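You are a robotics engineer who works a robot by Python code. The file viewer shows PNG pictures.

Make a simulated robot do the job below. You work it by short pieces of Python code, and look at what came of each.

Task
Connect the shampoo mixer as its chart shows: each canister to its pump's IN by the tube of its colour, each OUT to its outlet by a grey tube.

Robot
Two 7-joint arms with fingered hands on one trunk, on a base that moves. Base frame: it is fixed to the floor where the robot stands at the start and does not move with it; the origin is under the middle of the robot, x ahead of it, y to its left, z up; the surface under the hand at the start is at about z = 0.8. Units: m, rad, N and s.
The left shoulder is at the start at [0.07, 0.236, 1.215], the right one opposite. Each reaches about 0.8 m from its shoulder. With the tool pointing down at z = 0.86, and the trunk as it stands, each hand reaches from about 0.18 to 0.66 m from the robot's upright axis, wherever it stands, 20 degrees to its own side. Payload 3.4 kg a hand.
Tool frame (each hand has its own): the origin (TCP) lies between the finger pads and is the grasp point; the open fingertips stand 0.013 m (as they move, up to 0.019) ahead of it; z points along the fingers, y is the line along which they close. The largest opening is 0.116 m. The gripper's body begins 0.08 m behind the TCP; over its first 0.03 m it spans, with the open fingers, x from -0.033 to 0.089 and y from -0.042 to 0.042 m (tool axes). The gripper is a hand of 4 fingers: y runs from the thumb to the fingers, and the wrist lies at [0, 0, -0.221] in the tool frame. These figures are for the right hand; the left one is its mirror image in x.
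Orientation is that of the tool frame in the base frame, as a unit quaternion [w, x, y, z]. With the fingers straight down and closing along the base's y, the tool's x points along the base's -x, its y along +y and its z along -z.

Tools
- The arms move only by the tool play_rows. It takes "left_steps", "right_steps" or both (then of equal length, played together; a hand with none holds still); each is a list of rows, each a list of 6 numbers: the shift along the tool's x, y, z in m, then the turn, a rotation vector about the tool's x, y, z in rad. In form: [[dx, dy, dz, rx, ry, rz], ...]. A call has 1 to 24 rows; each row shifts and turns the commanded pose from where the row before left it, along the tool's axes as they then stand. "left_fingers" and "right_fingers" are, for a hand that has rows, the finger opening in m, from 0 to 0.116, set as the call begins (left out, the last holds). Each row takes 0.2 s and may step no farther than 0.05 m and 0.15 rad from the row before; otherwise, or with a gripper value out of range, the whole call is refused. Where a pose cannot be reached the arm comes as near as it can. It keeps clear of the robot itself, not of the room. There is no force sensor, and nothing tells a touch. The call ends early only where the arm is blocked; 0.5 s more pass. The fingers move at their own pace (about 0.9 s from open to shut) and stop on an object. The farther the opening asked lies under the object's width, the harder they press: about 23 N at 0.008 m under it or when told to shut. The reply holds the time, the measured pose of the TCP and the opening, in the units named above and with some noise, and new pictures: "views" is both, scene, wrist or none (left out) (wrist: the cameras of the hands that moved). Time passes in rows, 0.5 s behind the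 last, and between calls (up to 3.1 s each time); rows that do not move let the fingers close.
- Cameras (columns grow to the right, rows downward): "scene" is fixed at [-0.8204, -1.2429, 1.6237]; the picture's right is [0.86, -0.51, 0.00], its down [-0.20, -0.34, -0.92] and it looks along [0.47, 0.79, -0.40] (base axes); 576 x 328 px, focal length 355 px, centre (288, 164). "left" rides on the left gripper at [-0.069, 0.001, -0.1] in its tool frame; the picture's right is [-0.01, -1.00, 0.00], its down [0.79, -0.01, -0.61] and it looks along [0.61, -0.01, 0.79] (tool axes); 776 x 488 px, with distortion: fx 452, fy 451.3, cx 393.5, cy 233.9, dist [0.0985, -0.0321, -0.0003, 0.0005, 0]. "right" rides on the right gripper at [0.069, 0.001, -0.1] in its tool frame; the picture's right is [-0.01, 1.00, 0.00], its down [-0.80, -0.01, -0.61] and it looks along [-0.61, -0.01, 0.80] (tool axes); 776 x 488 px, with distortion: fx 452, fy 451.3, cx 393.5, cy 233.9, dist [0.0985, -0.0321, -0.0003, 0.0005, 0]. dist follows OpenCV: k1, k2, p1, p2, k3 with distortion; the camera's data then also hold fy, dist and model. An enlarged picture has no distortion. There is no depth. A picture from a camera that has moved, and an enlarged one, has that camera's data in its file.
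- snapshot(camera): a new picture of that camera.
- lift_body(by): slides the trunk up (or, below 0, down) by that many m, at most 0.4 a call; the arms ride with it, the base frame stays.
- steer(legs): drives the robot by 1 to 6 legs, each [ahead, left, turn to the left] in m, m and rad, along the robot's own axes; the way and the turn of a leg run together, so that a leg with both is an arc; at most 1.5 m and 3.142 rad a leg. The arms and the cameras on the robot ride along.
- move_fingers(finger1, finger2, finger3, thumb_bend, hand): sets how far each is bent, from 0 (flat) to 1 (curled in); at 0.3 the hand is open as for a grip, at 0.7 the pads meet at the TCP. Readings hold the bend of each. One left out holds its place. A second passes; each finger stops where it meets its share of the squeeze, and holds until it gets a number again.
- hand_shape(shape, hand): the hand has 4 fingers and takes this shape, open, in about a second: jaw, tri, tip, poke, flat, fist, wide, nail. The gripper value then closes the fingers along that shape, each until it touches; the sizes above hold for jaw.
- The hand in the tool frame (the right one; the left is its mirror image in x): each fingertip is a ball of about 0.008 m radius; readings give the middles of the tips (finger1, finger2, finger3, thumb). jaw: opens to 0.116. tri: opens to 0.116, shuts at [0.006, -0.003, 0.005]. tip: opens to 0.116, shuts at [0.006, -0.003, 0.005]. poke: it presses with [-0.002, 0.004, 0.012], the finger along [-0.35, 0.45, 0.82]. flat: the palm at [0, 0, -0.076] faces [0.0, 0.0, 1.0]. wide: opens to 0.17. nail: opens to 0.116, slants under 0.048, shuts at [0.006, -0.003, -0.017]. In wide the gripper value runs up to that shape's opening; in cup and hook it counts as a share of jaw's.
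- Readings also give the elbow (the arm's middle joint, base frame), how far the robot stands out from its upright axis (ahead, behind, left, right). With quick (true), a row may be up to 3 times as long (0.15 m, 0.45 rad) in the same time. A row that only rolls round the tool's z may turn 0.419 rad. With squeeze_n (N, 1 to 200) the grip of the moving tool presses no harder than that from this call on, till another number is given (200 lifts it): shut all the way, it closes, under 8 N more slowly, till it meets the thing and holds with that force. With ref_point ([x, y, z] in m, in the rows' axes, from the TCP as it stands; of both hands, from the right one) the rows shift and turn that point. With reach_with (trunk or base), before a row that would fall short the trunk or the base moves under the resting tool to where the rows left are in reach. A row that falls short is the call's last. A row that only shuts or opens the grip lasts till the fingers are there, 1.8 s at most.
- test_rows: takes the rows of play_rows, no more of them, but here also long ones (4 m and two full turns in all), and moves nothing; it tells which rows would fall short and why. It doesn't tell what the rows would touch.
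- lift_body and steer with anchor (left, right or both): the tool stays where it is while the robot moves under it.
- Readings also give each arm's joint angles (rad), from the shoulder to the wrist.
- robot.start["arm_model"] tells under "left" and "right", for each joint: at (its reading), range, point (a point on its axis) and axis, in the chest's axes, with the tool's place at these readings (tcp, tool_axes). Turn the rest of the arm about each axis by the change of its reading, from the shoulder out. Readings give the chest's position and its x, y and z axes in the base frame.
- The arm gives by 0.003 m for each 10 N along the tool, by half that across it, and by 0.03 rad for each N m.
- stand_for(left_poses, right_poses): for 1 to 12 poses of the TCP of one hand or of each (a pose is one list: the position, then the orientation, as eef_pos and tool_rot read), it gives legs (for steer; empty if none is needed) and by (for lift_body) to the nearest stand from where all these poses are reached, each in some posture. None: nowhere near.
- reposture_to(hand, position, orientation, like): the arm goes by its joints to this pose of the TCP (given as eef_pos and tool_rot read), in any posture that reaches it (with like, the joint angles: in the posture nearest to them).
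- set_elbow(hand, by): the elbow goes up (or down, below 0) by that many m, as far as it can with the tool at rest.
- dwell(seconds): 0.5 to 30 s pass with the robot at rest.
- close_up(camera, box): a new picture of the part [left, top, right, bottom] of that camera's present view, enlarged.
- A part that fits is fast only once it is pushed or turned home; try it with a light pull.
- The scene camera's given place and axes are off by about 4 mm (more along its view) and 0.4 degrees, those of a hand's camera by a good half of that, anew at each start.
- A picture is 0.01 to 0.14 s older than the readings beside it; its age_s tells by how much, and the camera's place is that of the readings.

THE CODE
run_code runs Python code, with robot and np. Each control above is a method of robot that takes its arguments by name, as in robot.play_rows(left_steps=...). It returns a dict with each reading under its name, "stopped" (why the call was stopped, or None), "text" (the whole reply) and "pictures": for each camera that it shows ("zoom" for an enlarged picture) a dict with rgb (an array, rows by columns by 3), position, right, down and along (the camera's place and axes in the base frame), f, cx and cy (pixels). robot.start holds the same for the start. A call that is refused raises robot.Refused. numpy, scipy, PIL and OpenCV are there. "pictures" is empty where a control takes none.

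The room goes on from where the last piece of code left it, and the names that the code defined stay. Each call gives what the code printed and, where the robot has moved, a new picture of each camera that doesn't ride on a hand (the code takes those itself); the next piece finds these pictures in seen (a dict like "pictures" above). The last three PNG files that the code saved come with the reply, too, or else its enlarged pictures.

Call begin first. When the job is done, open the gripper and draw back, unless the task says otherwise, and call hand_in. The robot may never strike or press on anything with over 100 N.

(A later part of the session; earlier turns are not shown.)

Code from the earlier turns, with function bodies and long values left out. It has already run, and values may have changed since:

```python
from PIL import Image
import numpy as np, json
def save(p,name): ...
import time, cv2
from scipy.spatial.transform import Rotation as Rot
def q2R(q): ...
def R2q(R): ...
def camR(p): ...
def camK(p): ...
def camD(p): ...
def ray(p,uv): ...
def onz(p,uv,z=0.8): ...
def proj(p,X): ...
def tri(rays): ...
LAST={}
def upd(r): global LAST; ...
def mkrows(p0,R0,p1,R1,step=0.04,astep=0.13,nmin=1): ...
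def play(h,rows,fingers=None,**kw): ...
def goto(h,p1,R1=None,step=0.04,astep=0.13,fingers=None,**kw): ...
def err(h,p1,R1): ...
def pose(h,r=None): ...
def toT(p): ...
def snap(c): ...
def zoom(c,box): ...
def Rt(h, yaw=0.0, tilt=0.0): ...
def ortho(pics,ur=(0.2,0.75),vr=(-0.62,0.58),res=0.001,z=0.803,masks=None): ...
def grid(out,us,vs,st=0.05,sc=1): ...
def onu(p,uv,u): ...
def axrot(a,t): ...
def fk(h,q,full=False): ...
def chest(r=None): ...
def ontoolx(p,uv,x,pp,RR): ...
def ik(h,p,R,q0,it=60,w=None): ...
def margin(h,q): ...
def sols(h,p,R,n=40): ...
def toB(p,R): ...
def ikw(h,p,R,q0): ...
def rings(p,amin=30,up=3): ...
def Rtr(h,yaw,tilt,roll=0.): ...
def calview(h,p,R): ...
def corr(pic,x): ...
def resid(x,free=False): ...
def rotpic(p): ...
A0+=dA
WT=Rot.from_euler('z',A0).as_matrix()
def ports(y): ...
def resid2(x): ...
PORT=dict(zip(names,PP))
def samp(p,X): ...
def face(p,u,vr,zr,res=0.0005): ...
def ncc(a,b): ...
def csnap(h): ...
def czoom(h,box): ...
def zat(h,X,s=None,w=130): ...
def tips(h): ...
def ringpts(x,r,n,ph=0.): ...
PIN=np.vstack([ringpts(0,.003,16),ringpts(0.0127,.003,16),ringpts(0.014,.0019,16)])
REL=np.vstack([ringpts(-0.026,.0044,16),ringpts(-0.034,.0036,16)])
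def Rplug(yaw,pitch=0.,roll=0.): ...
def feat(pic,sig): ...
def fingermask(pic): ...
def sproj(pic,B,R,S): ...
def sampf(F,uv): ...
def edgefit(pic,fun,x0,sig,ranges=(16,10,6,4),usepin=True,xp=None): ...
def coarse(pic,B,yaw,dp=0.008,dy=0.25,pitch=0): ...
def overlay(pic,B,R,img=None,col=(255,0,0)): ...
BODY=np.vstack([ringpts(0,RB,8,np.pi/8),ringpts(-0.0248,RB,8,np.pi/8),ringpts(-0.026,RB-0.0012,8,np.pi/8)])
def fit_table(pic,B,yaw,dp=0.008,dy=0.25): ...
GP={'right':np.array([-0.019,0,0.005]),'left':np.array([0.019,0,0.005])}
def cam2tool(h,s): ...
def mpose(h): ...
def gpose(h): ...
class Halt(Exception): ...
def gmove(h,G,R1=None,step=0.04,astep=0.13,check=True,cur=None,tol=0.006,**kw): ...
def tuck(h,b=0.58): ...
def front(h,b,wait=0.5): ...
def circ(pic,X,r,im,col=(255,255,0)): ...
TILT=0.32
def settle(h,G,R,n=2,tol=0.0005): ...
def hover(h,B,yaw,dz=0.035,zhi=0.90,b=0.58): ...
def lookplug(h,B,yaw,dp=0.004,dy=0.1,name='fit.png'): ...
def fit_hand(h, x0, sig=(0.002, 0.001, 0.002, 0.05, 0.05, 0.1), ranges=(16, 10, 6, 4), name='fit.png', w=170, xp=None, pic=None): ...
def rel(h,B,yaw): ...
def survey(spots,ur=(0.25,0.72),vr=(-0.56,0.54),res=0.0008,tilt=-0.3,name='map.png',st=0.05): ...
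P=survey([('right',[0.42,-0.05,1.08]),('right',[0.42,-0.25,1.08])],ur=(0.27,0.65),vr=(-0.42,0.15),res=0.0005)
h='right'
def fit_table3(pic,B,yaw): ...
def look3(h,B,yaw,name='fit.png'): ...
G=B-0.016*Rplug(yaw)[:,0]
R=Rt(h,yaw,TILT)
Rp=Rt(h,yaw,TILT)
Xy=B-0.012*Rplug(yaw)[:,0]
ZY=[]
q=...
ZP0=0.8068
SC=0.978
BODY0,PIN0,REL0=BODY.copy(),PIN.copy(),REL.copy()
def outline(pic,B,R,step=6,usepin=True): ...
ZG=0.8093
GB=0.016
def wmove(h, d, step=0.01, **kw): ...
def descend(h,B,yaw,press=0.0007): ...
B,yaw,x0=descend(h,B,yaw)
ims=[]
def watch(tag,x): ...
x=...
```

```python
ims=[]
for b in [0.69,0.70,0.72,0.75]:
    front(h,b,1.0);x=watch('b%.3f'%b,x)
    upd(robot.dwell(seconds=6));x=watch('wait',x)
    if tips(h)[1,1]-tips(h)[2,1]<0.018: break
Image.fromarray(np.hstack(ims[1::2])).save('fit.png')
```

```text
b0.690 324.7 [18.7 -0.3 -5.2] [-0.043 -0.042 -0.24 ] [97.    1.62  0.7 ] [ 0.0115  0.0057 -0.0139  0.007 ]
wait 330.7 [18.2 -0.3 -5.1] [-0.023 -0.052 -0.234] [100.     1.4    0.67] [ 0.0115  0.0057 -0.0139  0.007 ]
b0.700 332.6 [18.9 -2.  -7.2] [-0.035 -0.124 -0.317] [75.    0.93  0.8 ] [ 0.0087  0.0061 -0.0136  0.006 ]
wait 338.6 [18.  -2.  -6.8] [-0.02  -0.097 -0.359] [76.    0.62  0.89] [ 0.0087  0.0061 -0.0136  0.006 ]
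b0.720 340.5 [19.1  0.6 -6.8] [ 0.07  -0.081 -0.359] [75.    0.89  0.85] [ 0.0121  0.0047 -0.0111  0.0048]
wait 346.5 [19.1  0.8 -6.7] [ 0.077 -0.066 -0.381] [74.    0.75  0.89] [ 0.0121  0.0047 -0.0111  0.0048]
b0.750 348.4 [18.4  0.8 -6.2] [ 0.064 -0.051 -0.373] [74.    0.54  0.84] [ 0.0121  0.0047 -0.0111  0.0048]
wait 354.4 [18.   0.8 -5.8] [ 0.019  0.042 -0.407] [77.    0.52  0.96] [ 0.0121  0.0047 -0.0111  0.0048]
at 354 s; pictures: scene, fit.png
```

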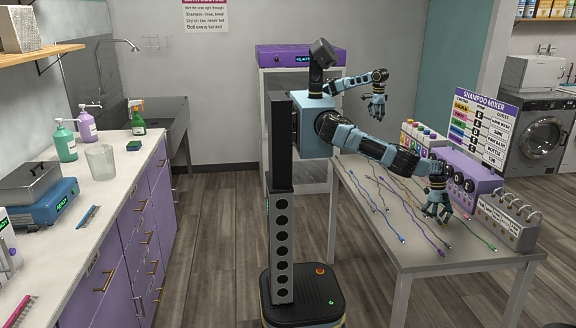

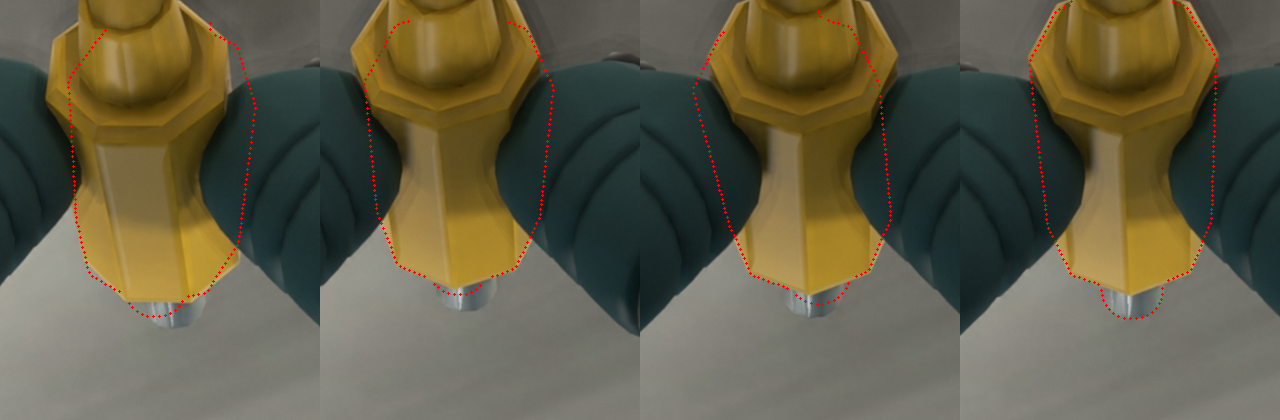

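```python
def fastproj(pic,X):
    Xc=(X-pic['position'])@pic['_R'];return np.stack([pic['f']*Xc[...,0]/Xc[...,2]+pic['cx'],pic.get('fy',pic['f'])*Xc[...,1]/Xc[...,2]+pic['cy']],-1)
def search(pic,fun,x0,sig,seed=0,prior=None):
    pic['_R']=camR(pic);F=feat(pic,2.0);fm=fingermask(pic).astype(np.float32);rg=np.random.default_rng(seed)
    mu=np.array(x0,float);C=np.diag(np.array(sig,float)**2);prior=np.array(sig)*2.5 if prior is None else prior
    for it in range(9):
        B,R=fun(mu);S=outline(pic,B,R,6,False);_,n=sproj(pic,B,R,S)
        Xs=rg.multivariate_normal(mu,C,700 if it<3 else 300);Xs[0]=mu
        BR=[fun(x) for x in Xs];W=np.array([b+S[:,:3]@r.T for b,r in BR]);Q=fastproj(pic,W);d=[6,5,4,4,3,3,3,2,2][it]
        g=np.linalg.norm(sampf(F,Q+d*n)-sampf(F,Q-d*n),axis=2);m=np.maximum(sampf(fm,Q+d*n),sampf(fm,Q-d*n))
        sc=(np.sqrt(np.minimum(g,0.25))*(1-m)+0.2*m).mean(1)-0.004*(((Xs-x0)/prior)**2).sum(1)
        k=np.argsort(-sc)[:30 if it<3 else 20];mu=Xs[k].mean(0);C=np.cov(Xs[k].T)*1.3+np.diag((np.array(sig)*0.03)**2)
    return mu,sc[k[0]]
def fit_hand(h,x0=None,name='fit.png',w=200,wide=True,pic=None):
    s=csnap(h);p,R=cam2tool(h,s);G=p+R@GP[h];Fr=R@Rt(h,0,TILT).T
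    z=pic or zat(h,G+Fr@np.array([0.004,0,0]),s,w=w)
    fun=lambda x:(G+Fr@x[:3],Fr@Rplug(*x[3:6]))
    x0=np.array([GB,0,-0.002,0,0,0] if x0 is None else x0,float)
    xs=x0
    if wide:
        # search in terms of the pinch point, so that turns are about the fingertips
        f2=lambda y:fun(np.r_[y[:3]+GB*Rplug(*y[3:6])[:,0],y[3:6]])
        y0=np.r_[x0[:3]-GB*Rplug(*x0[3:6])[:,0],x0[3:6]];y0[1]=tips(h)[1:3,1].mean()*(1 if h=='right' else -1)
        c=[search(z,f2,np.r_[y0[:5],y0[5]+dr],[.001,.0008,.0012,.05,.06,.12],seed=i) for i,dr in enumerate((-0.2,0,0.2))]
        y=max(c,key=lambda t:t[1])[0];xs=np.r_[y[:3]+GB*Rplug(*y[3:6])[:,0],y[3:6]]
    x,q=edgefit(z,fun,xs,(.002,.002,.002,.1,.1,.2),(8,6,5,4,4,3),usepin=False)
    B,Rp=fun(x);im=overlay(z,B,Rp)
    if name: Image.fromarray(im).save(name)
    return x,q,im,z
def pinch(x): return x[:3]-x[0]*Rplug(*x[3:6])[:,0]/Rplug(*x[3:6])[0,0]
def watch(tag,x,**kw):
    x,q,im,_=fit_hand(h,x,name=None,**kw);print(tag,round(LAST['time'],1),'B',np.round(x[:3]*1000,1),'ypr',np.round(x[3:],3),'axis at pinch',np.round(pinch(x)[1:]*1000,1),np.round(q,2),tips(h)[1:3,1:].ravel());ims.append(im[0:460,230:550]);return x
ims=[];t=time.time();x=watch('now',None);print(time.time()-t)
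o,us,vs=ortho([P[1]],ur=(0.46,0.49),vr=(-0.37,-0.29),z=0.8028,res=0.0002)
f=np.log(o.astype(float)+8);c=f[...,2]-f[...,0]
for j in range(0,400,80):
    pr=c[:,j:j+40].mean(1);pr=np.maximum(pr-(pr.max()+np.median(pr))/2,0);print(round(vs[j+20],3),(pr*us).sum()/pr.sum())
Image.fromarray(ims[0]).save('fit.png')
```

```text
now 354.4 B [17.3  0.8 -5.4] ypr [0.018 0.044 0.389] axis at pinch [ 0.5 -6.2] [80.    0.47  0.98] [ 0.0121  0.0047 -0.0111  0.0048]
5.052705764770508
-0.294 0.47576655518542244
-0.31 0.47634380510570323
-0.326 0.47590428621949105
-0.342 0.4754973469504862
-0.358 0.4756094398076462
at 354 s; pictures: fit.png
```

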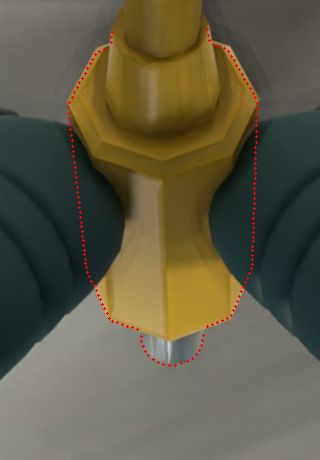

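```python
ims=[]
wmove(h,[0,0,-0.008],0.004);front(h,0.6,0.5)
wmove(h,[0,0,0.01],0.01,squeeze_n=6)
B,yaw=lookplug(h,B,yaw,0.008,0.2)
B,yaw,x=descend(h,B,yaw,press=-0.0003)
x=watch('open',x,wide=False)
front(h,0.70,1.5);x=watch('shut',x)
wmove(h,[0,0,0.012],0.004);x=watch('lift',x)
Image.fromarray(np.hstack(ims)).save('fit.png')
```

```text
plug [ 0.5335 -0.3425 -1.4013  0.0003  0.0294] (146, 0.585159305378209, 0.9863013698630136)
rel [ 0.0147 -0.0001 -0.0073 -0.0034] [163.     0.46   0.99]
rel [ 0.0163 -0.0005 -0.003  -0.0035] [162.     0.41   0.99] B [ 0.533  -0.3412  0.8074] G [ 0.5307 -0.3251  0.8105]
open 359.7 B [16.1 -0.4 -2.9] ypr [-0.003 -0.003  0.005] axis at pinch [-0.4 -2.8] [161.    0.1   1. ] [ 0.023   0.0039 -0.0235  0.0043]
shut 362.6 B [16.6 -7.4 -4.3] ypr [-0.063 -0.011 -0.002] axis at pinch [-6.3 -4.1] [156.     0.46   1.  ] [ 0.0076  0.0053 -0.0217  0.0073]
lift 363.7 B [ 14.4  -6.8 -14.7] ypr [-0.029 -0.452  0.084] axis at pinch [-6.4 -7.7] [113.     0.57   0.95] [ 0.0076  0.0053 -0.0217  0.0073]
at 364 s; pictures: scene, fit.png
```

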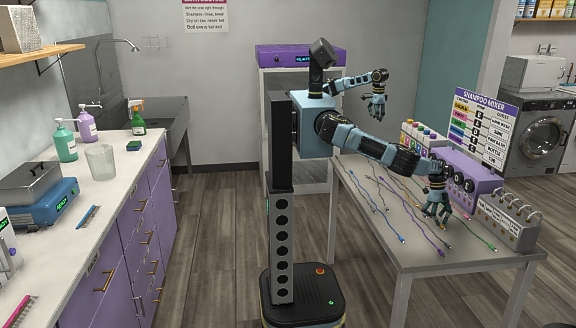

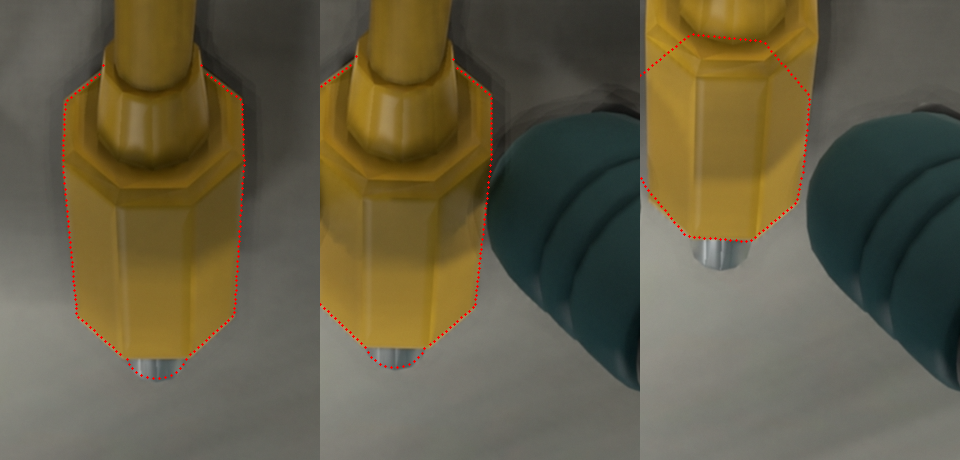

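```python
ims=[]
wmove(h,[0,0,0.002],0.004,squeeze_n=200);front(h,0.6,0.5)
B,yaw=lookplug(h,B,yaw,0.010,0.2)
def align(h,B,yaw,dz,gb=None):
    # put the pinch point dz above the plug's axis, judged by the picture
    B,yaw,q=look3(h,B,yaw);G=B-(gb or GB)*Rplug(yaw)[:,0]+[0,0,dz]
    gmove(h,G,Rt(h,yaw,TILT),step=0.015);return B,yaw
B,yaw=align(h,B,yaw,0.006)
front(h,0.632,0.7)
B,yaw=align(h,B,yaw,0.0028);upd(robot.dwell(seconds=0.5))
x=watch('open',rel(h,B,yaw),wide=False)
front(h,0.68,1.0);x=watch('shut',x)
wmove(h,[0,0,0.012],0.004);x=watch('lift',x)
Image.fromarray(np.hstack(ims)).save('fit.png')
```

```text
plug [ 0.5275 -0.3432 -1.4743 -0.0002  0.0008] (143, 0.45931581841469366, 1.0)
open 369.4 B [18.5 -1.1 -4.4] ypr [-0.037  0.015  0.052] axis at pinch [-0.4 -4.6] [151.     0.89   0.89] [ 0.0193  0.0054 -0.0177  0.0052]
shut 371.6 B [16.6  0.2 -4.2] ypr [ 0.008  0.006 -0.   ] axis at pinch [ 0.1 -4.3] [112.     0.32   0.98] [ 0.0124  0.005  -0.0136  0.006 ]
lift 372.6 B [17.   0.3 -4.2] ypr [0.014 0.023 0.011] axis at pinch [ 0.1 -4.6] [113.     0.47   0.98] [ 0.0124  0.005  -0.0136  0.006 ]
at 373 s; pictures: scene, fit.png
```

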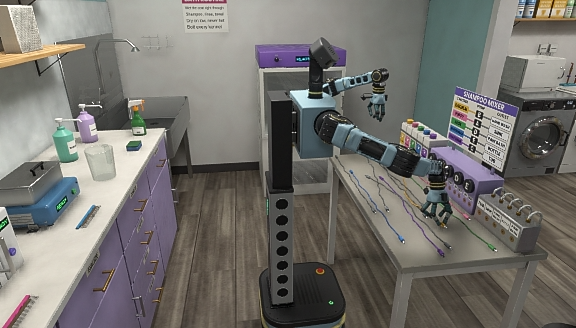

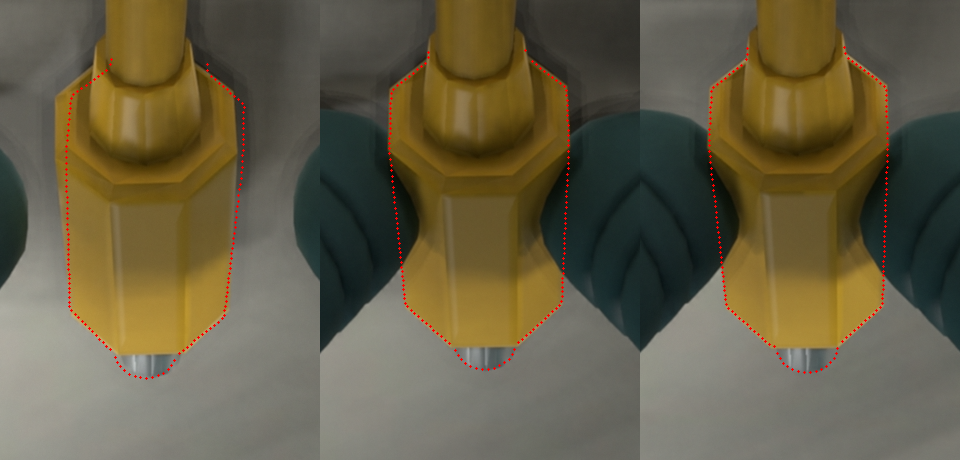

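```python
ims=[]
R=Rt(h,-1.57,TILT);print(settle(h,np.array([0.4757,-0.33,0.821]),R,n=2,tol=0.0007))
x=watch('over',x)
for i in range(6):
    wmove(h,[0,0,-0.002]);print(gpose(h)[0]);x=watch('dn',x)
    if pinch(x)[2]>-0.0008: break
Image.fromarray(np.hstack(ims[-5:])).save('fit.png')
```

```text
(array([-0.7, -1.4,  2.2]), array([-6., -1., -8.]))
over 374.5 B [17.1  0.2 -4.2] ypr [0.009 0.035 0.015] axis at pinch [ 0.1 -4.8] [118.     0.45   0.98] [ 0.0124  0.005  -0.0136  0.006 ]
[ 0.4762 -0.331   0.8205]
dn 375.1 B [17.1  0.2 -4.2] ypr [0.008 0.033 0.017] axis at pinch [ 0.1 -4.8] [120.     0.48   0.98] [ 0.0124  0.005  -0.0136  0.006 ]
[ 0.4758 -0.3303  0.8186]
dn 375.8 B [17.   0.2 -4.2] ypr [0.009 0.032 0.015] axis at pinch [ 0.1 -4.7] [114.     0.49   0.99] [ 0.0124  0.005  -0.0136  0.006 ]
[ 0.4753 -0.3317  0.817 ]
dn 376.4 B [16.7  0.3 -4.3] ypr [0.011 0.016 0.014] axis at pinch [ 0.1 -4.5] [114.     0.46   0.99] [ 0.0124  0.005  -0.0136  0.006 ]
[ 0.4752 -0.3303  0.8146]
dn 376.8 B [17.1  0.5 -3.8] ypr [0.015 0.035 0.068] axis at pinch [ 0.2 -4.4] [111.     0.47   0.99] [ 0.0124  0.005  -0.0136  0.006 ]
[ 0.4743 -0.3315  0.8133]
dn 377.5 B [18.  -0.3  0.5] ypr [0.008 0.162 0.086] axis at pinch [-0.4 -2.5] [117.     0.45   1.  ] [ 0.0114  0.0035 -0.0123  0.006 ]
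[ 0.4758 -0.3304  0.8108]
dn 379.1 B [17.6 -0.3 -0.1] ypr [0.015 0.125 0.092] axis at pinch [-0.5 -2.3] [116.     0.32   0.97] [ 0.0114  0.0035 -0.0127  0.0061]
at 379 s; pictures: scene, fit.png
```

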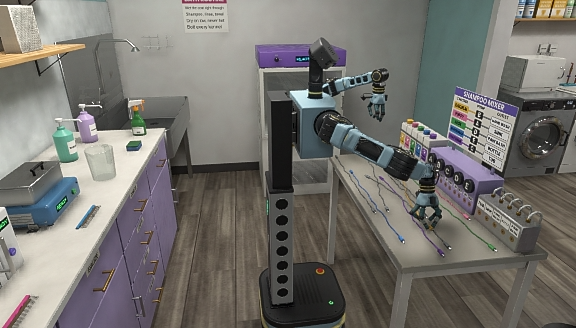

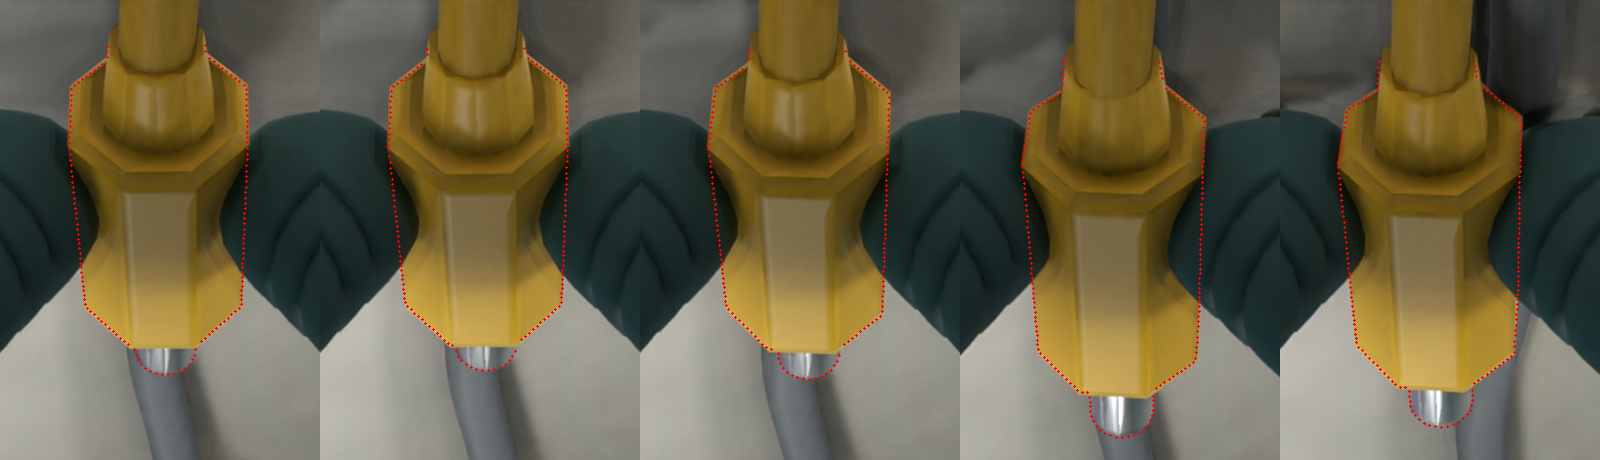

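```python
ims=[]
def base():
    x,y,th=LAST['robot x, y, heading'];p=WT.T@np.array([x,y,0]);return np.array([p[0],p[1],th-A0])
def drive(u,v,anchor=None):
    b=base();d=Rot.from_euler('z',-b[2]).apply([u-b[0],v-b[1],0]);kw={'anchor':anchor} if anchor else {}
    r=upd(robot.steer(legs=[[float(d[0]),float(d[1]),float(-b[2])]],**kw));return base()
wmove(h,[0,0,0.045],0.01);x=watch('lift',x)
gmove(h,[0.53,-0.27,0.87],Rt(h,-0.7,TILT),step=0.02,astep=0.08);x=watch('turn',x)
print(drive(0.05,0.10));x=watch('drive',x);print(gpose(h)[0],LAST['stands out'])
gmove(h,[0.61,0.0,0.87],Rt(h,0,TILT),step=0.02,astep=0.08);x=watch('near',x)
upd(robot.dwell(seconds=4));x=watch('wait',x)
Image.fromarray(np.hstack(ims[-5:])).save('fit.png');save(snap(h),'a.png');print(LAST['right_joint angles'])
```

```text
lift 380.6 B [18.  -0.4  0.4] ypr [0.004 0.175 0.086] axis at pinch [-0.5 -2.8] [122.     0.08   0.98] [ 0.0114  0.0035 -0.0127  0.0061]
turn 383.3 B [18.3 -0.4  0.7] ypr [0.007 0.208 0.083] axis at pinch [-0.5 -3.2] [124.     0.48   0.99] [ 0.0114  0.0035 -0.0127  0.0061]
[ 0.0522  0.102  -0.0047]
drive 385.4 B [19.   1.1  0.4] ypr [0.096 0.231 0.059] axis at pinch [-0.8 -4.1] [122.     0.49   0.95] [ 0.0114  0.0035 -0.0127  0.0061]
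[ 0.5756 -0.177   0.8684] [0.559, 0.263, 0.524, 0.5]
near 390.5 B [20.7  1.7  0. ] ypr [0.153 0.261 0.049] axis at pinch [-1.5 -5.6] [128.     0.48   0.98] [ 0.0117  0.0052 -0.014   0.0051]
wait 396.4 B [21.   1.7  0.2] ypr [0.15  0.274 0.058] axis at pinch [-1.5 -5.8] [122.     0.47   0.97] [ 0.0117  0.0052 -0.014   0.0051]
[1.372, 0.536, -1.721, 1.621, 1.07, -1.204, -0.353]
at 399 s; pictures: scene, fit.png, a.png
```

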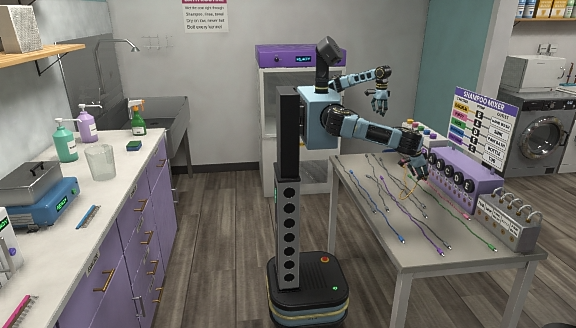

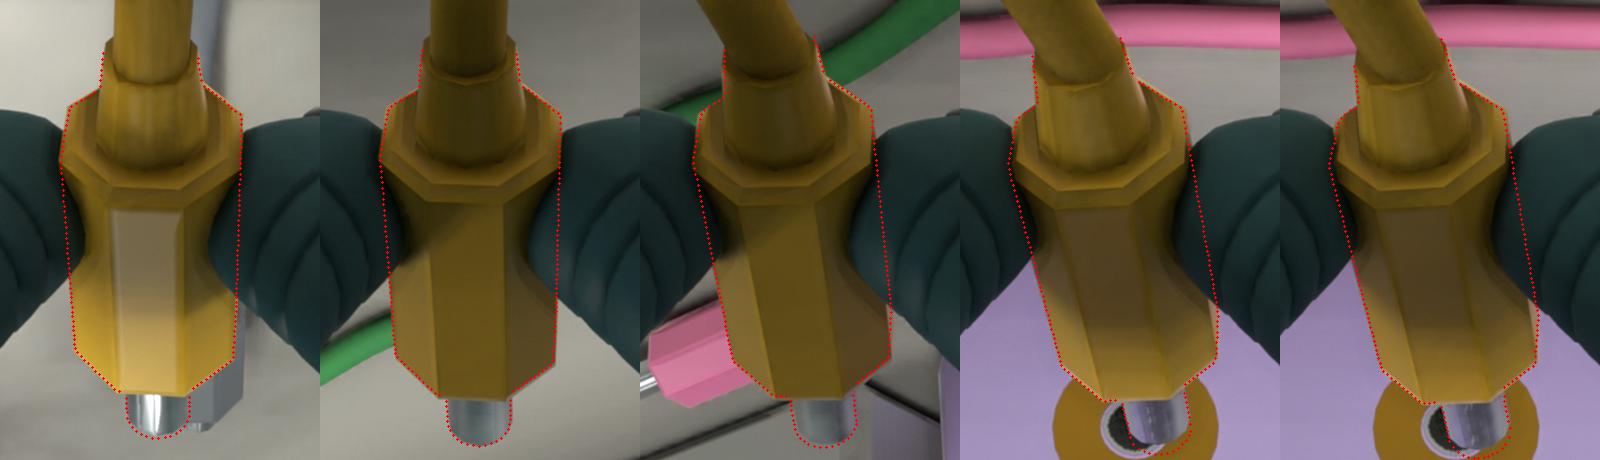

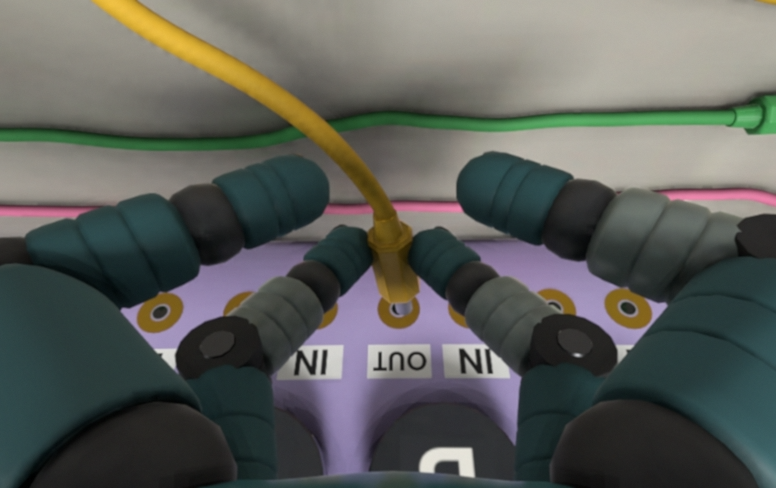

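```python
ims=[]
gmove(h,[0.575,-0.17,0.87],Rt(h,-0.6,TILT),step=0.02,astep=0.08)
gmove(h,[0.545,-0.31,0.85],Rt(h,-1.4,TILT),step=0.02,astep=0.08)
gmove(h,[0.545,-0.31,0.8125],Rt(h,-1.4,TILT),step=0.01)
front(h,0.6,0.5);wmove(h,[0,0,0.012])
B=np.array([0.548,-0.329,ZP0]);B,yaw=lookplug(h,B,-1.4,0.010,0.3)
def pickup(h,B,yaw,b=0.685):
    B,yaw=align(h,B,yaw,0.008)
    if abs(LAST[h+'_bend'][1]-0.632)>0.012: front(h,0.632,0.6)
    for dz in (0.0045,0.0028,0.0026):
        B,yaw,q=look3(h,B,yaw);x=rel(h,B,yaw);print('rel',np.round(x[:4]*1000,1),np.round(q,2))
        if q[2]<0.8: 
            B,yaw=lookplug(h,B,yaw,0.004,0.1);B,yaw,q=look3(h,B,yaw);x=rel(h,B,yaw);print(' again',np.round(x[:4]*1000,1),np.round(q,2))
        if dz<0.0027 and x[2]>-0.0031 and abs(x[1])<0.0012: break
        G=B-GB*Rplug(yaw)[:,0]+[0,0,dz];gmove(h,G,Rt(h,yaw,TILT),step=0.015)
    x=watch('open',rel(h,B,yaw))
    front(h,b,1.0);x=watch('shut',x)
    wmove(h,[0,0,0.018],0.005);x=watch('lift',x)
    return x
def rear(h,b,wait=0.5):
    upd(robot.move_fingers(finger1=b,thumb_bend=b,hand=h))
    if wait: upd(robot.dwell(seconds=wait))
    return tips(h)[[0,3]].ravel()
x=pickup(h,B,yaw)
print(rear(h,0.6,2));save(snap(h),'a.png')
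Image.fromarray(np.hstack(ims[-5:])).save('fit.png')
```

```text
plug [ 0.5488 -0.3269 -1.29   -0.0002  0.022 ] (148, 0.5561596482174569, 0.9932432432432432)
rel [16.6 -0.7 -8.3 -6.2] [160.     0.41   0.99]
rel [15.7  0.1 -5.   3.9] [160.     0.48   0.99]
rel [15.5 -0.  -2.4  4.6] [161.     0.44   1.  ]
open 415.3 B [15.  -0.  -2.3] ypr [ 0.005 -0.016 -0.005] axis at pinch [-0.1 -2.1] [160.     0.04   1.  ] [ 0.0184  0.0054 -0.0176  0.0041]
shut 417.6 B [15.4 -1.  -2.8] ypr [ 0.007 -0.018  0.03 ] axis at pinch [-1.1 -2.5] [98.    0.46  1.  ] [ 0.0116  0.0049 -0.0133  0.005 ]
lift 418.9 B [16.5 -0.9 -2.8] ypr [0.01  0.023 0.044] axis at pinch [-1.1 -3.2] [108.     0.08   1.  ] [ 0.0116  0.0049 -0.0133  0.005 ]
[ 0.0196  0.0111 -0.0109  0.0182 -0.0116 -0.0016]
at 422 s; pictures: scene, a.png, fit.png
```

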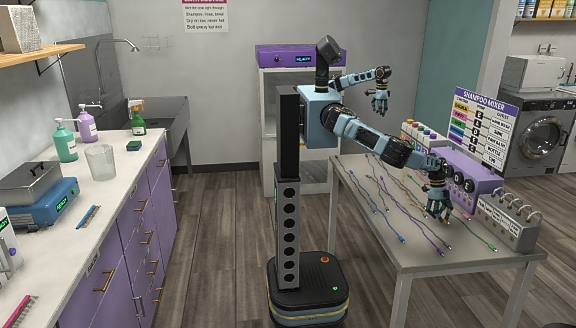

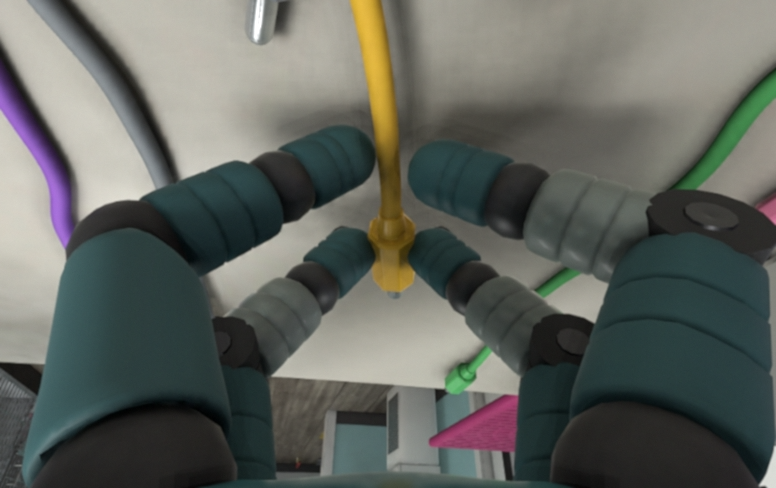

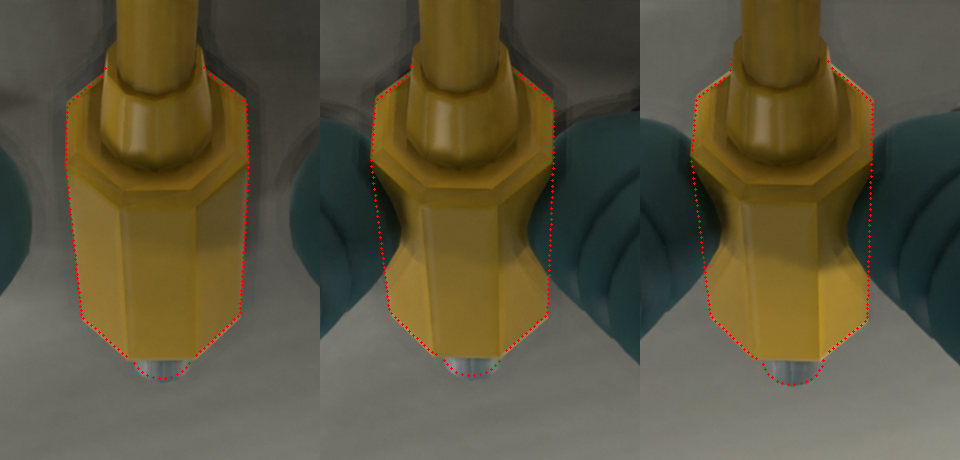

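```python
ims=[]
upd(robot.dwell(seconds=2));print(tips(h)[[0,3]].ravel(),LAST['right_bend'])
print(rear(h,0.45,2),LAST['right_bend']);x=watch('r.45',x)
print(rear(h,0.62,1),LAST['right_bend'])
print(rear(h,0.71,1),LAST['right_bend']);x=watch('r.71',x);save(snap(h),'a.png')
Image.fromarray(np.hstack(ims[-5:])).save('fit.png')
```

```text
[ 0.0196  0.0111 -0.0109  0.0182 -0.0116 -0.0016] [0.72, 0.67, 0.66, 0.6]
[ 0.0187  0.0286 -0.0013  0.0183 -0.0439  0.0048] [0.57, 0.66, 0.68, 0.44]
r.45 426.7 B [17.   0.7 -2.8] ypr [-0.009  0.072 -0.033] axis at pinch [ 0.9 -4. ] [116.     0.09   0.99] [ 0.0145  0.006  -0.0124  0.005 ]
[ 0.0191  0.0174  0.0032  0.0176 -0.0189  0.0052] [0.64, 0.69, 0.66, 0.62]
[ 0.0186  0.0101  0.0053  0.0184 -0.0082  0.0037] [0.69, 0.68, 0.69, 0.69]
r.71 430.7 B [13.7  1.3 -7.3] ypr [0.005 0.125 0.079] axis at pinch [ 1.3 -9. ] [62.    0.42  1.  ] [ 0.0109  0.0032 -0.0097  0.005 ]
at 431 s; pictures: scene, a.png, fit.png
```

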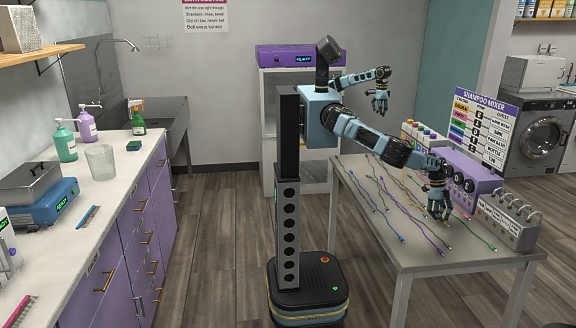

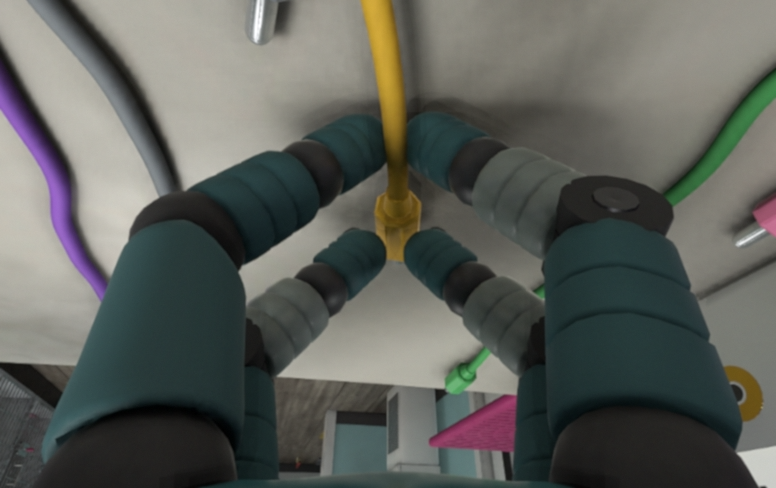

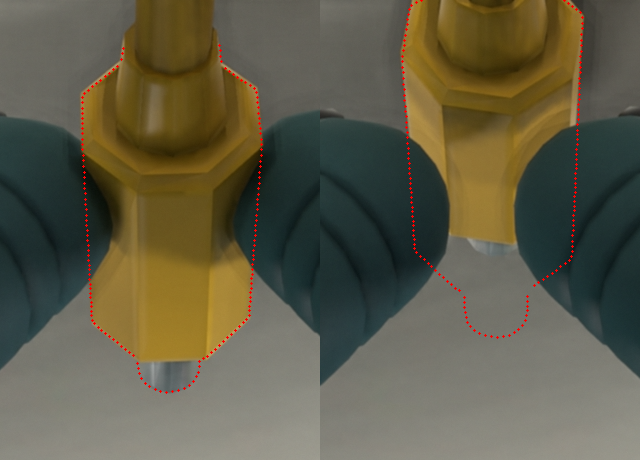

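```python
ims=[]
upd(robot.move_fingers(finger1=0.6,thumb_bend=0.6,finger2=0.6,finger3=0.6,hand=h))
wmove(h,[0,0,0.035],0.02)
upd(robot.hand_shape(shape='nail',hand=h));play(h,[[0]*6]*6,fingers=0.03)
z=zat(h,B,w=300);save(z,'a.png')
B,yaw=lookplug(h,B,yaw,0.012,0.3)
```

```text
plug [ 0.5558 -0.3242 -1.2313  0.0004 -0.0007] (150, 0.5522550492894474, 0.9933333333333333)
at 436 s; pictures: scene, a.png, fit.png
```

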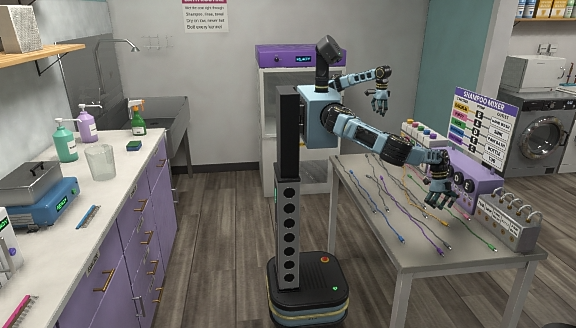

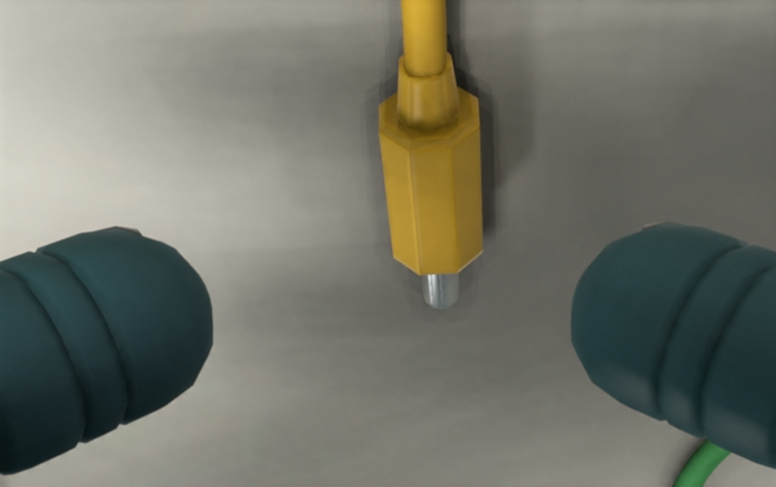

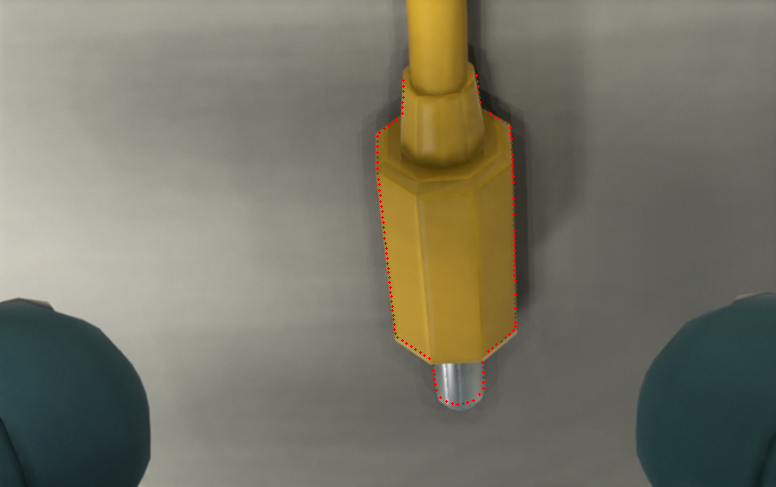

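```python
TILT=0.42
RP={'right':np.array([0.019,0,-0.017]),'left':np.array([-0.019,0,-0.017])}
def rmove(h,X,R,**kw): return gmove(h,np.array(X)+R@(GP[h]-RP[h]),R,**kw)
def rpose(h):
    p,R=mpose(h);return p+R@RP[h],R
a=Rplug(yaw)[:,0];R=Rt(h,yaw,TILT);X=B-0.059*a
play(h,[[0]*6]*3,fingers=0.018)
rmove(h,[X[0],X[1],0.82],R);upd(robot.dwell(seconds=0.5));print(rpose(h)[0]-X)
save(snap(h),'a.png')
rmove(h,[X[0],X[1],0.812],R)
for i in range(3):
    wmove(h,[0,0,-0.0015]);print(rpose(h)[0],tips(h)[[0,3]].ravel())
play(h,[[0]*6]*5,fingers=0.0,squeeze_n=200);print(tips(h).ravel(),LAST['right_gripper_width'])
s1=zat(h,X+0.025*a,w=300)
wmove(h,[0,0,0.014],0.004);print(rpose(h)[0],tips(h).ravel(),LAST['right_gripper_width'])
s2=zat(h,X+0.025*a+[0,0,0.01],w=300)
Image.fromarray(np.hstack([s1['rgb'],s2['rgb']])).save('b.png')
```

```text
[0.0006 0.001  0.0131]
[ 0.5353 -0.2694  0.8104] [ 0.0189  0.0174 -0.0172  0.019  -0.0166 -0.0171]
[ 0.5345 -0.2691  0.8084] [ 0.0197  0.017  -0.0182  0.0194 -0.0173 -0.0184]
[ 0.5344 -0.2692  0.8082] [ 0.0197  0.017  -0.0182  0.0194 -0.0173 -0.0184]
[ 0.0194  0.009  -0.0184 -0.0189  0.0043 -0.0175 -0.0184 -0.0048 -0.0166  0.0187 -0.0075 -0.0182] 0.0
[ 0.536  -0.268   0.8216] [ 0.0194  0.009  -0.0184 -0.0191  0.0055 -0.0169 -0.0181 -0.0064 -0.0173  0.0191 -0.0093 -0.0175] 0.0
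at 444 s; pictures: scene, a.png, b.png
```

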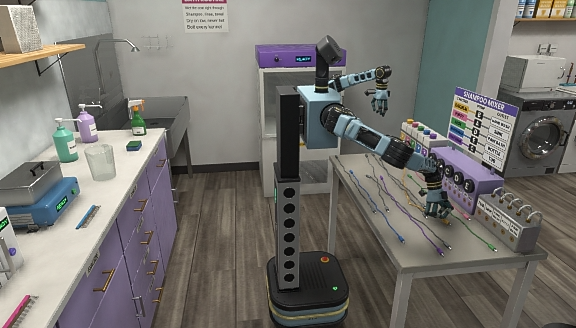

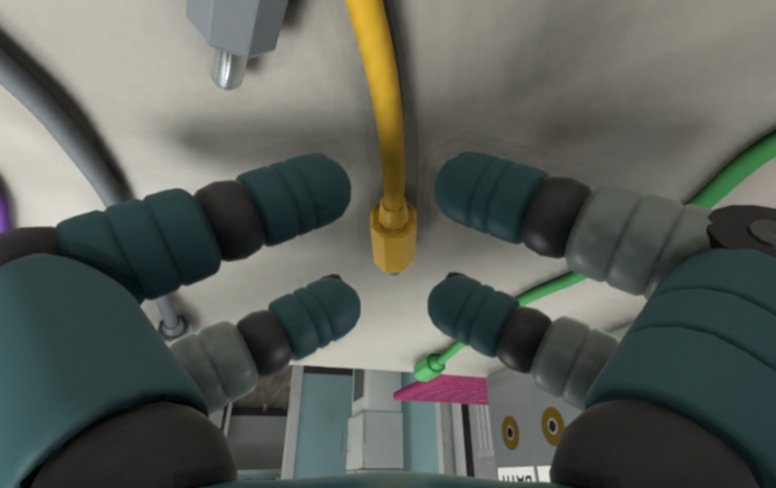

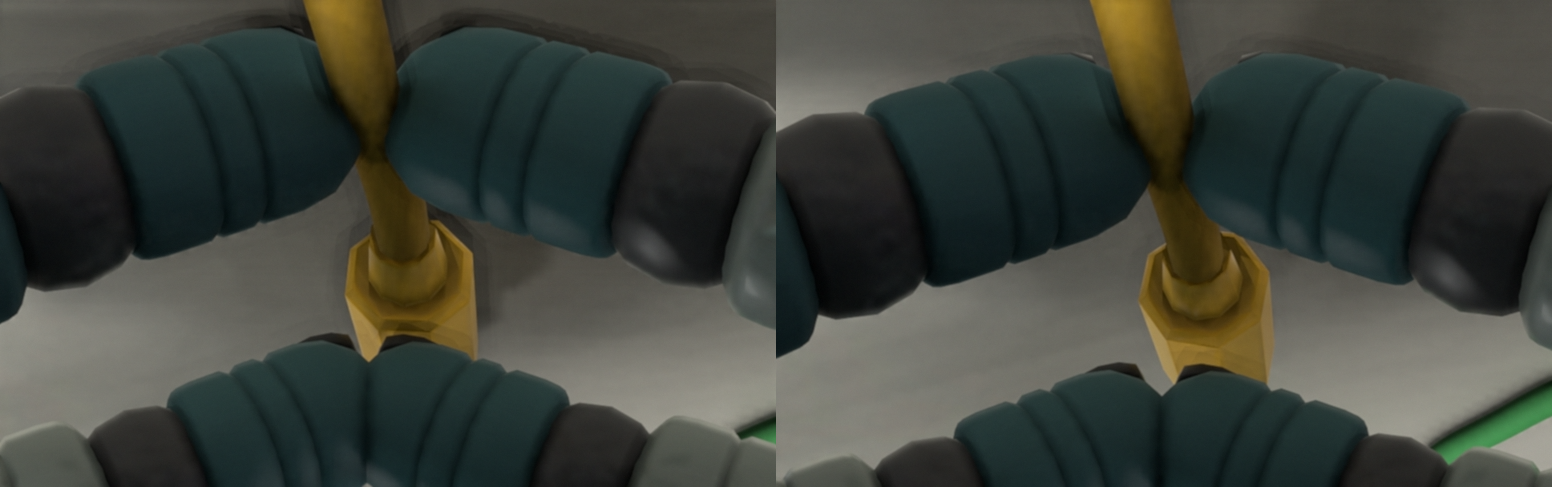

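```python
ims=[]
print(front(h,0.45,0).ravel(),LAST['right_bend'])
for i in range(3):
    upd(robot.dwell(seconds=0.8));print(tips(h).ravel(),LAST['right_bend'])
x=watch('hang',[0.017,0,-0.003,0,-0.05,0]);save(snap(h),'a.png')
Image.fromarray(np.hstack(ims[-5:])).save('fit.png')
```

```text
[-0.0199  0.0256 -0.0036 -0.0191 -0.0256 -0.003 ] [0.74, 0.59, 0.59, 0.52]
[ 0.0185  0.01   -0.0168 -0.0188  0.0354  0.0018 -0.0184 -0.0361  0.0021  0.0191 -0.0093 -0.0175] [0.74, 0.52, 0.51, 0.52]
[ 0.0185  0.01   -0.0168 -0.019   0.0444  0.0045 -0.0196 -0.0445  0.0049  0.0191 -0.0093 -0.0175] [0.74, 0.45, 0.45, 0.52]
[ 0.0185  0.01   -0.0168 -0.019   0.0444  0.0045 -0.0196 -0.0445  0.0049  0.0191 -0.0093 -0.0175] [0.74, 0.45, 0.45, 0.52]
hang 448.1 B [16.   3.6 -3.7] ypr [-0.034 -0.14   0.187] axis at pinch [ 4.2 -1.4] [89.    0.56  0.94] [ 0.0444  0.0045 -0.0445  0.0049]
at 448 s; pictures: scene, a.png, fit.png
```

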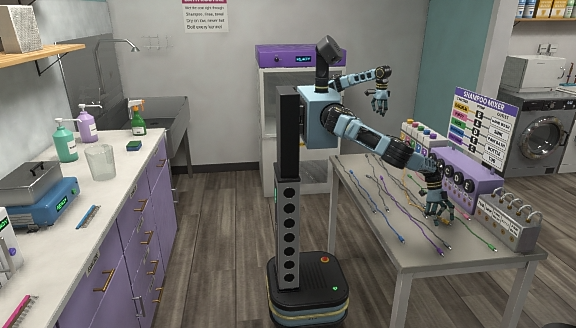

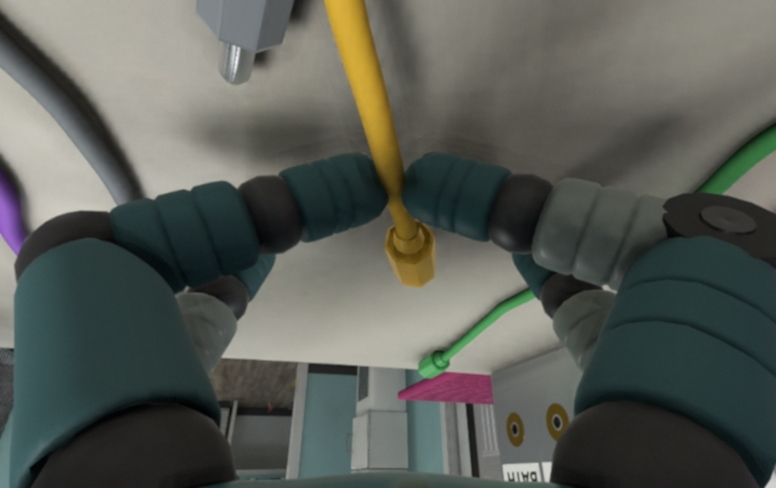

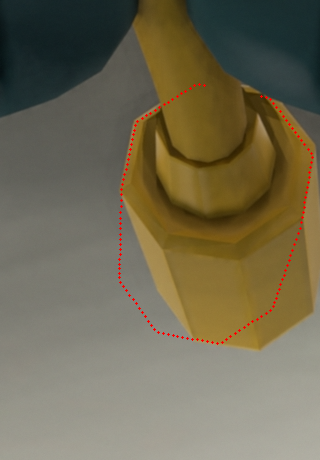

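```python
def fit_hand(h,x0=None,name='fit.png',w=200,wide=True,pic=None,free=False):
    s=csnap(h);p,R=cam2tool(h,s);G=p+R@GP[h];Fr=R@Rt(h,0,TILT).T
    z=pic or zat(h,G+Fr@np.array([0.002,0,0]),s,w=w)
    fun=lambda x:(G+Fr@x[:3],Fr@Rplug(*x[3:6]))
    x0=np.array([GB,0,-0.002,0,0,0] if x0 is None else x0,float)
    xs=x0
    if wide:
        f2=lambda y:fun(np.r_[y[:3]+GB*Rplug(*y[3:6])[:,0],y[3:6]])
        y0=np.r_[x0[:3]-GB*Rplug(*x0[3:6])[:,0],x0[3:6]]
        if not free: y0[1]=tips(h)[1:3,1].mean()*(1 if h=='right' else -1)
        sg=[.001,.003,.003,.1,.1,.12] if free else [.001,.001,.0012,.06,.06,.12]
        c=[search(z,f2,np.r_[y0[:5],y0[5]+dr],sg,seed=i) for i,dr in enumerate((-0.2,0,0.2))]
        y=max(c,key=lambda t:t[1])[0];xs=np.r_[y[:3]+GB*Rplug(*y[3:6])[:,0],y[3:6]]
    x,q=edgefit(z,fun,xs,(.002,.002,.002,.1,.1,.2),(8,6,5,4,4,3),usepin=False)
    B,Rp=fun(x);im=overlay(z,B,Rp)
    if name: Image.fromarray(im).save(name)
    return x,q,im,z
def watch(tag,x,**kw):
    x,q,im,_=fit_hand(h,x,name=None,**kw);print(tag,round(LAST['time'],1),'B',np.round(x[:3]*1000,1),'ypr',np.round(x[3:],3),'axis at pinch',np.round(pinch(x)[1:]*1000,1),np.round(q,2),tips(h)[1:3,1:].ravel());ims.append(im[40:440,190:590]);return x
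ims=[]
x=watch('hang',[0.016,0.005,-0.003,0.1,-0.1,0.19],free=True)
front(h,0.60,0.7);x=watch('0.60',x,free=True)
front(h,0.72,1.5);x=watch('0.72',x);print(tips(h).ravel())
Image.fromarray(np.hstack(ims[-5:])).save('fit.png');save(snap(h),'a.png')
```

```text
hang 448.1 B [14.1  6.9 -2.2] ypr [ 0.106 -0.105  0.207] axis at pinch [ 5.4 -0.7] [149.     0.04   1.  ] [ 0.0444  0.0045 -0.0445  0.0049]
0.60 449.7 B [13.9  6.9 -2.1] ypr [ 0.105 -0.108  0.209] axis at pinch [ 5.5 -0.6] [149.     0.07   0.99] [ 0.0229  0.0046 -0.0229  0.0049]
0.72 452.1 B [15.2  0.2 -3. ] ypr [-0.04  -0.107  0.074] axis at pinch [ 0.8 -1.3] [125.     0.12   0.98] [ 0.0145  0.0056 -0.0117  0.0053]
[ 0.0185  0.01   -0.0168 -0.0188  0.0145  0.0056 -0.0196 -0.0117  0.0053  0.0191 -0.0093 -0.0175]
at 452 s; pictures: scene, fit.png, a.png
```

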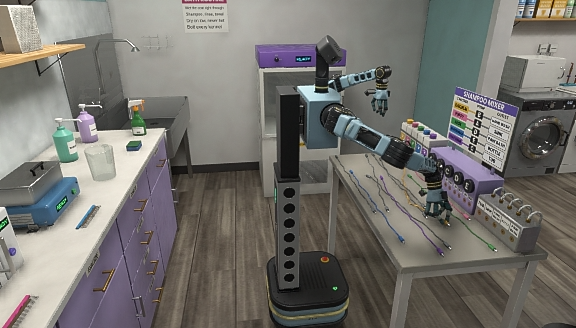

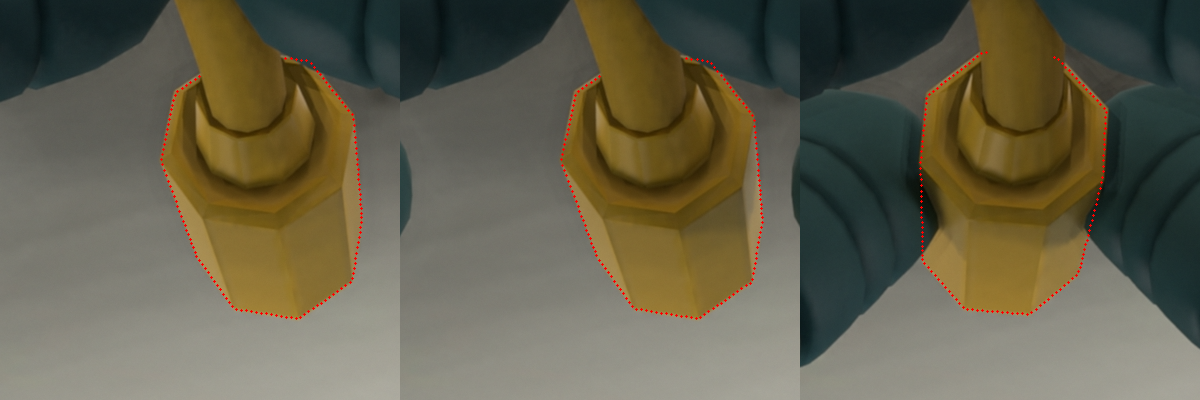

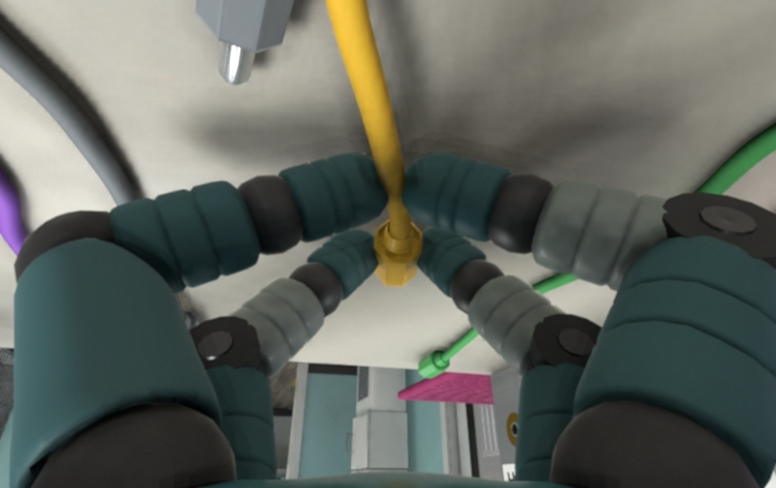

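```python
ims=[]
wmove(h,[0,0,0.045],0.015)
gmove(h,[0.575,-0.17,0.875],Rt(h,-0.6,TILT+0.05),step=0.02,astep=0.08);x=watch('turn',x)
def toolfor(h,x,Bw):
    # grip point and tool orientation that lay the held plug along +u with its face centre at Bw
    a=Rplug(*x[3:6])[:,0];Fr=Rot.from_euler('YZ',[np.arcsin(a[2]),-np.arctan2(a[1],a[0])]).as_matrix()
    return np.array(Bw)-Fr@x[:3],Fr@Rt(h,0,TILT)
port=PORT['Bin']
G,R=toolfor(h,x,port+[-0.06,0,0.015]);gmove(h,G,R,step=0.02,astep=0.08);x=watch('near',x)
G,R=toolfor(h,x,port+[-0.030,0,0.0]);gmove(h,G,R,step=0.02,astep=0.08);upd(robot.dwell(seconds=3));x=watch('wait',x)
Image.fromarray(np.hstack(ims[-5:])).save('fit.png');save(snap(h),'a.png');print(LAST['right_joint angles'],tips(h).ravel())
```

```text
turn 455.4 B [12.6  0.2 -2. ] ypr [-0.044 -0.133  0.076] axis at pinch [ 0.8 -0.4] [134.     0.49   0.98] [ 0.0145  0.0056 -0.0117  0.0053]
near 458.9 B [13.5  0.3 -2.1] ypr [-0.044 -0.11   0.054] axis at pinch [ 0.9 -0.6] [126.     0.45   0.99] [ 0.0145  0.0056 -0.0117  0.0053]
wait 462.9 B [13.   0.3 -1.9] ypr [-0.045 -0.114  0.054] axis at pinch [ 0.9 -0.4] [134.     0.53   0.99] [ 0.0145  0.0056 -0.0117  0.0053]
[1.306, 0.375, -1.789, 1.424, 0.815, -1.035, -0.271] [ 0.0185  0.01   -0.0168 -0.0188  0.0145  0.0056 -0.0196 -0.0117  0.0053  0.0191 -0.0093 -0.0175]
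at 463 s; pictures: scene, fit.png, a.png
```

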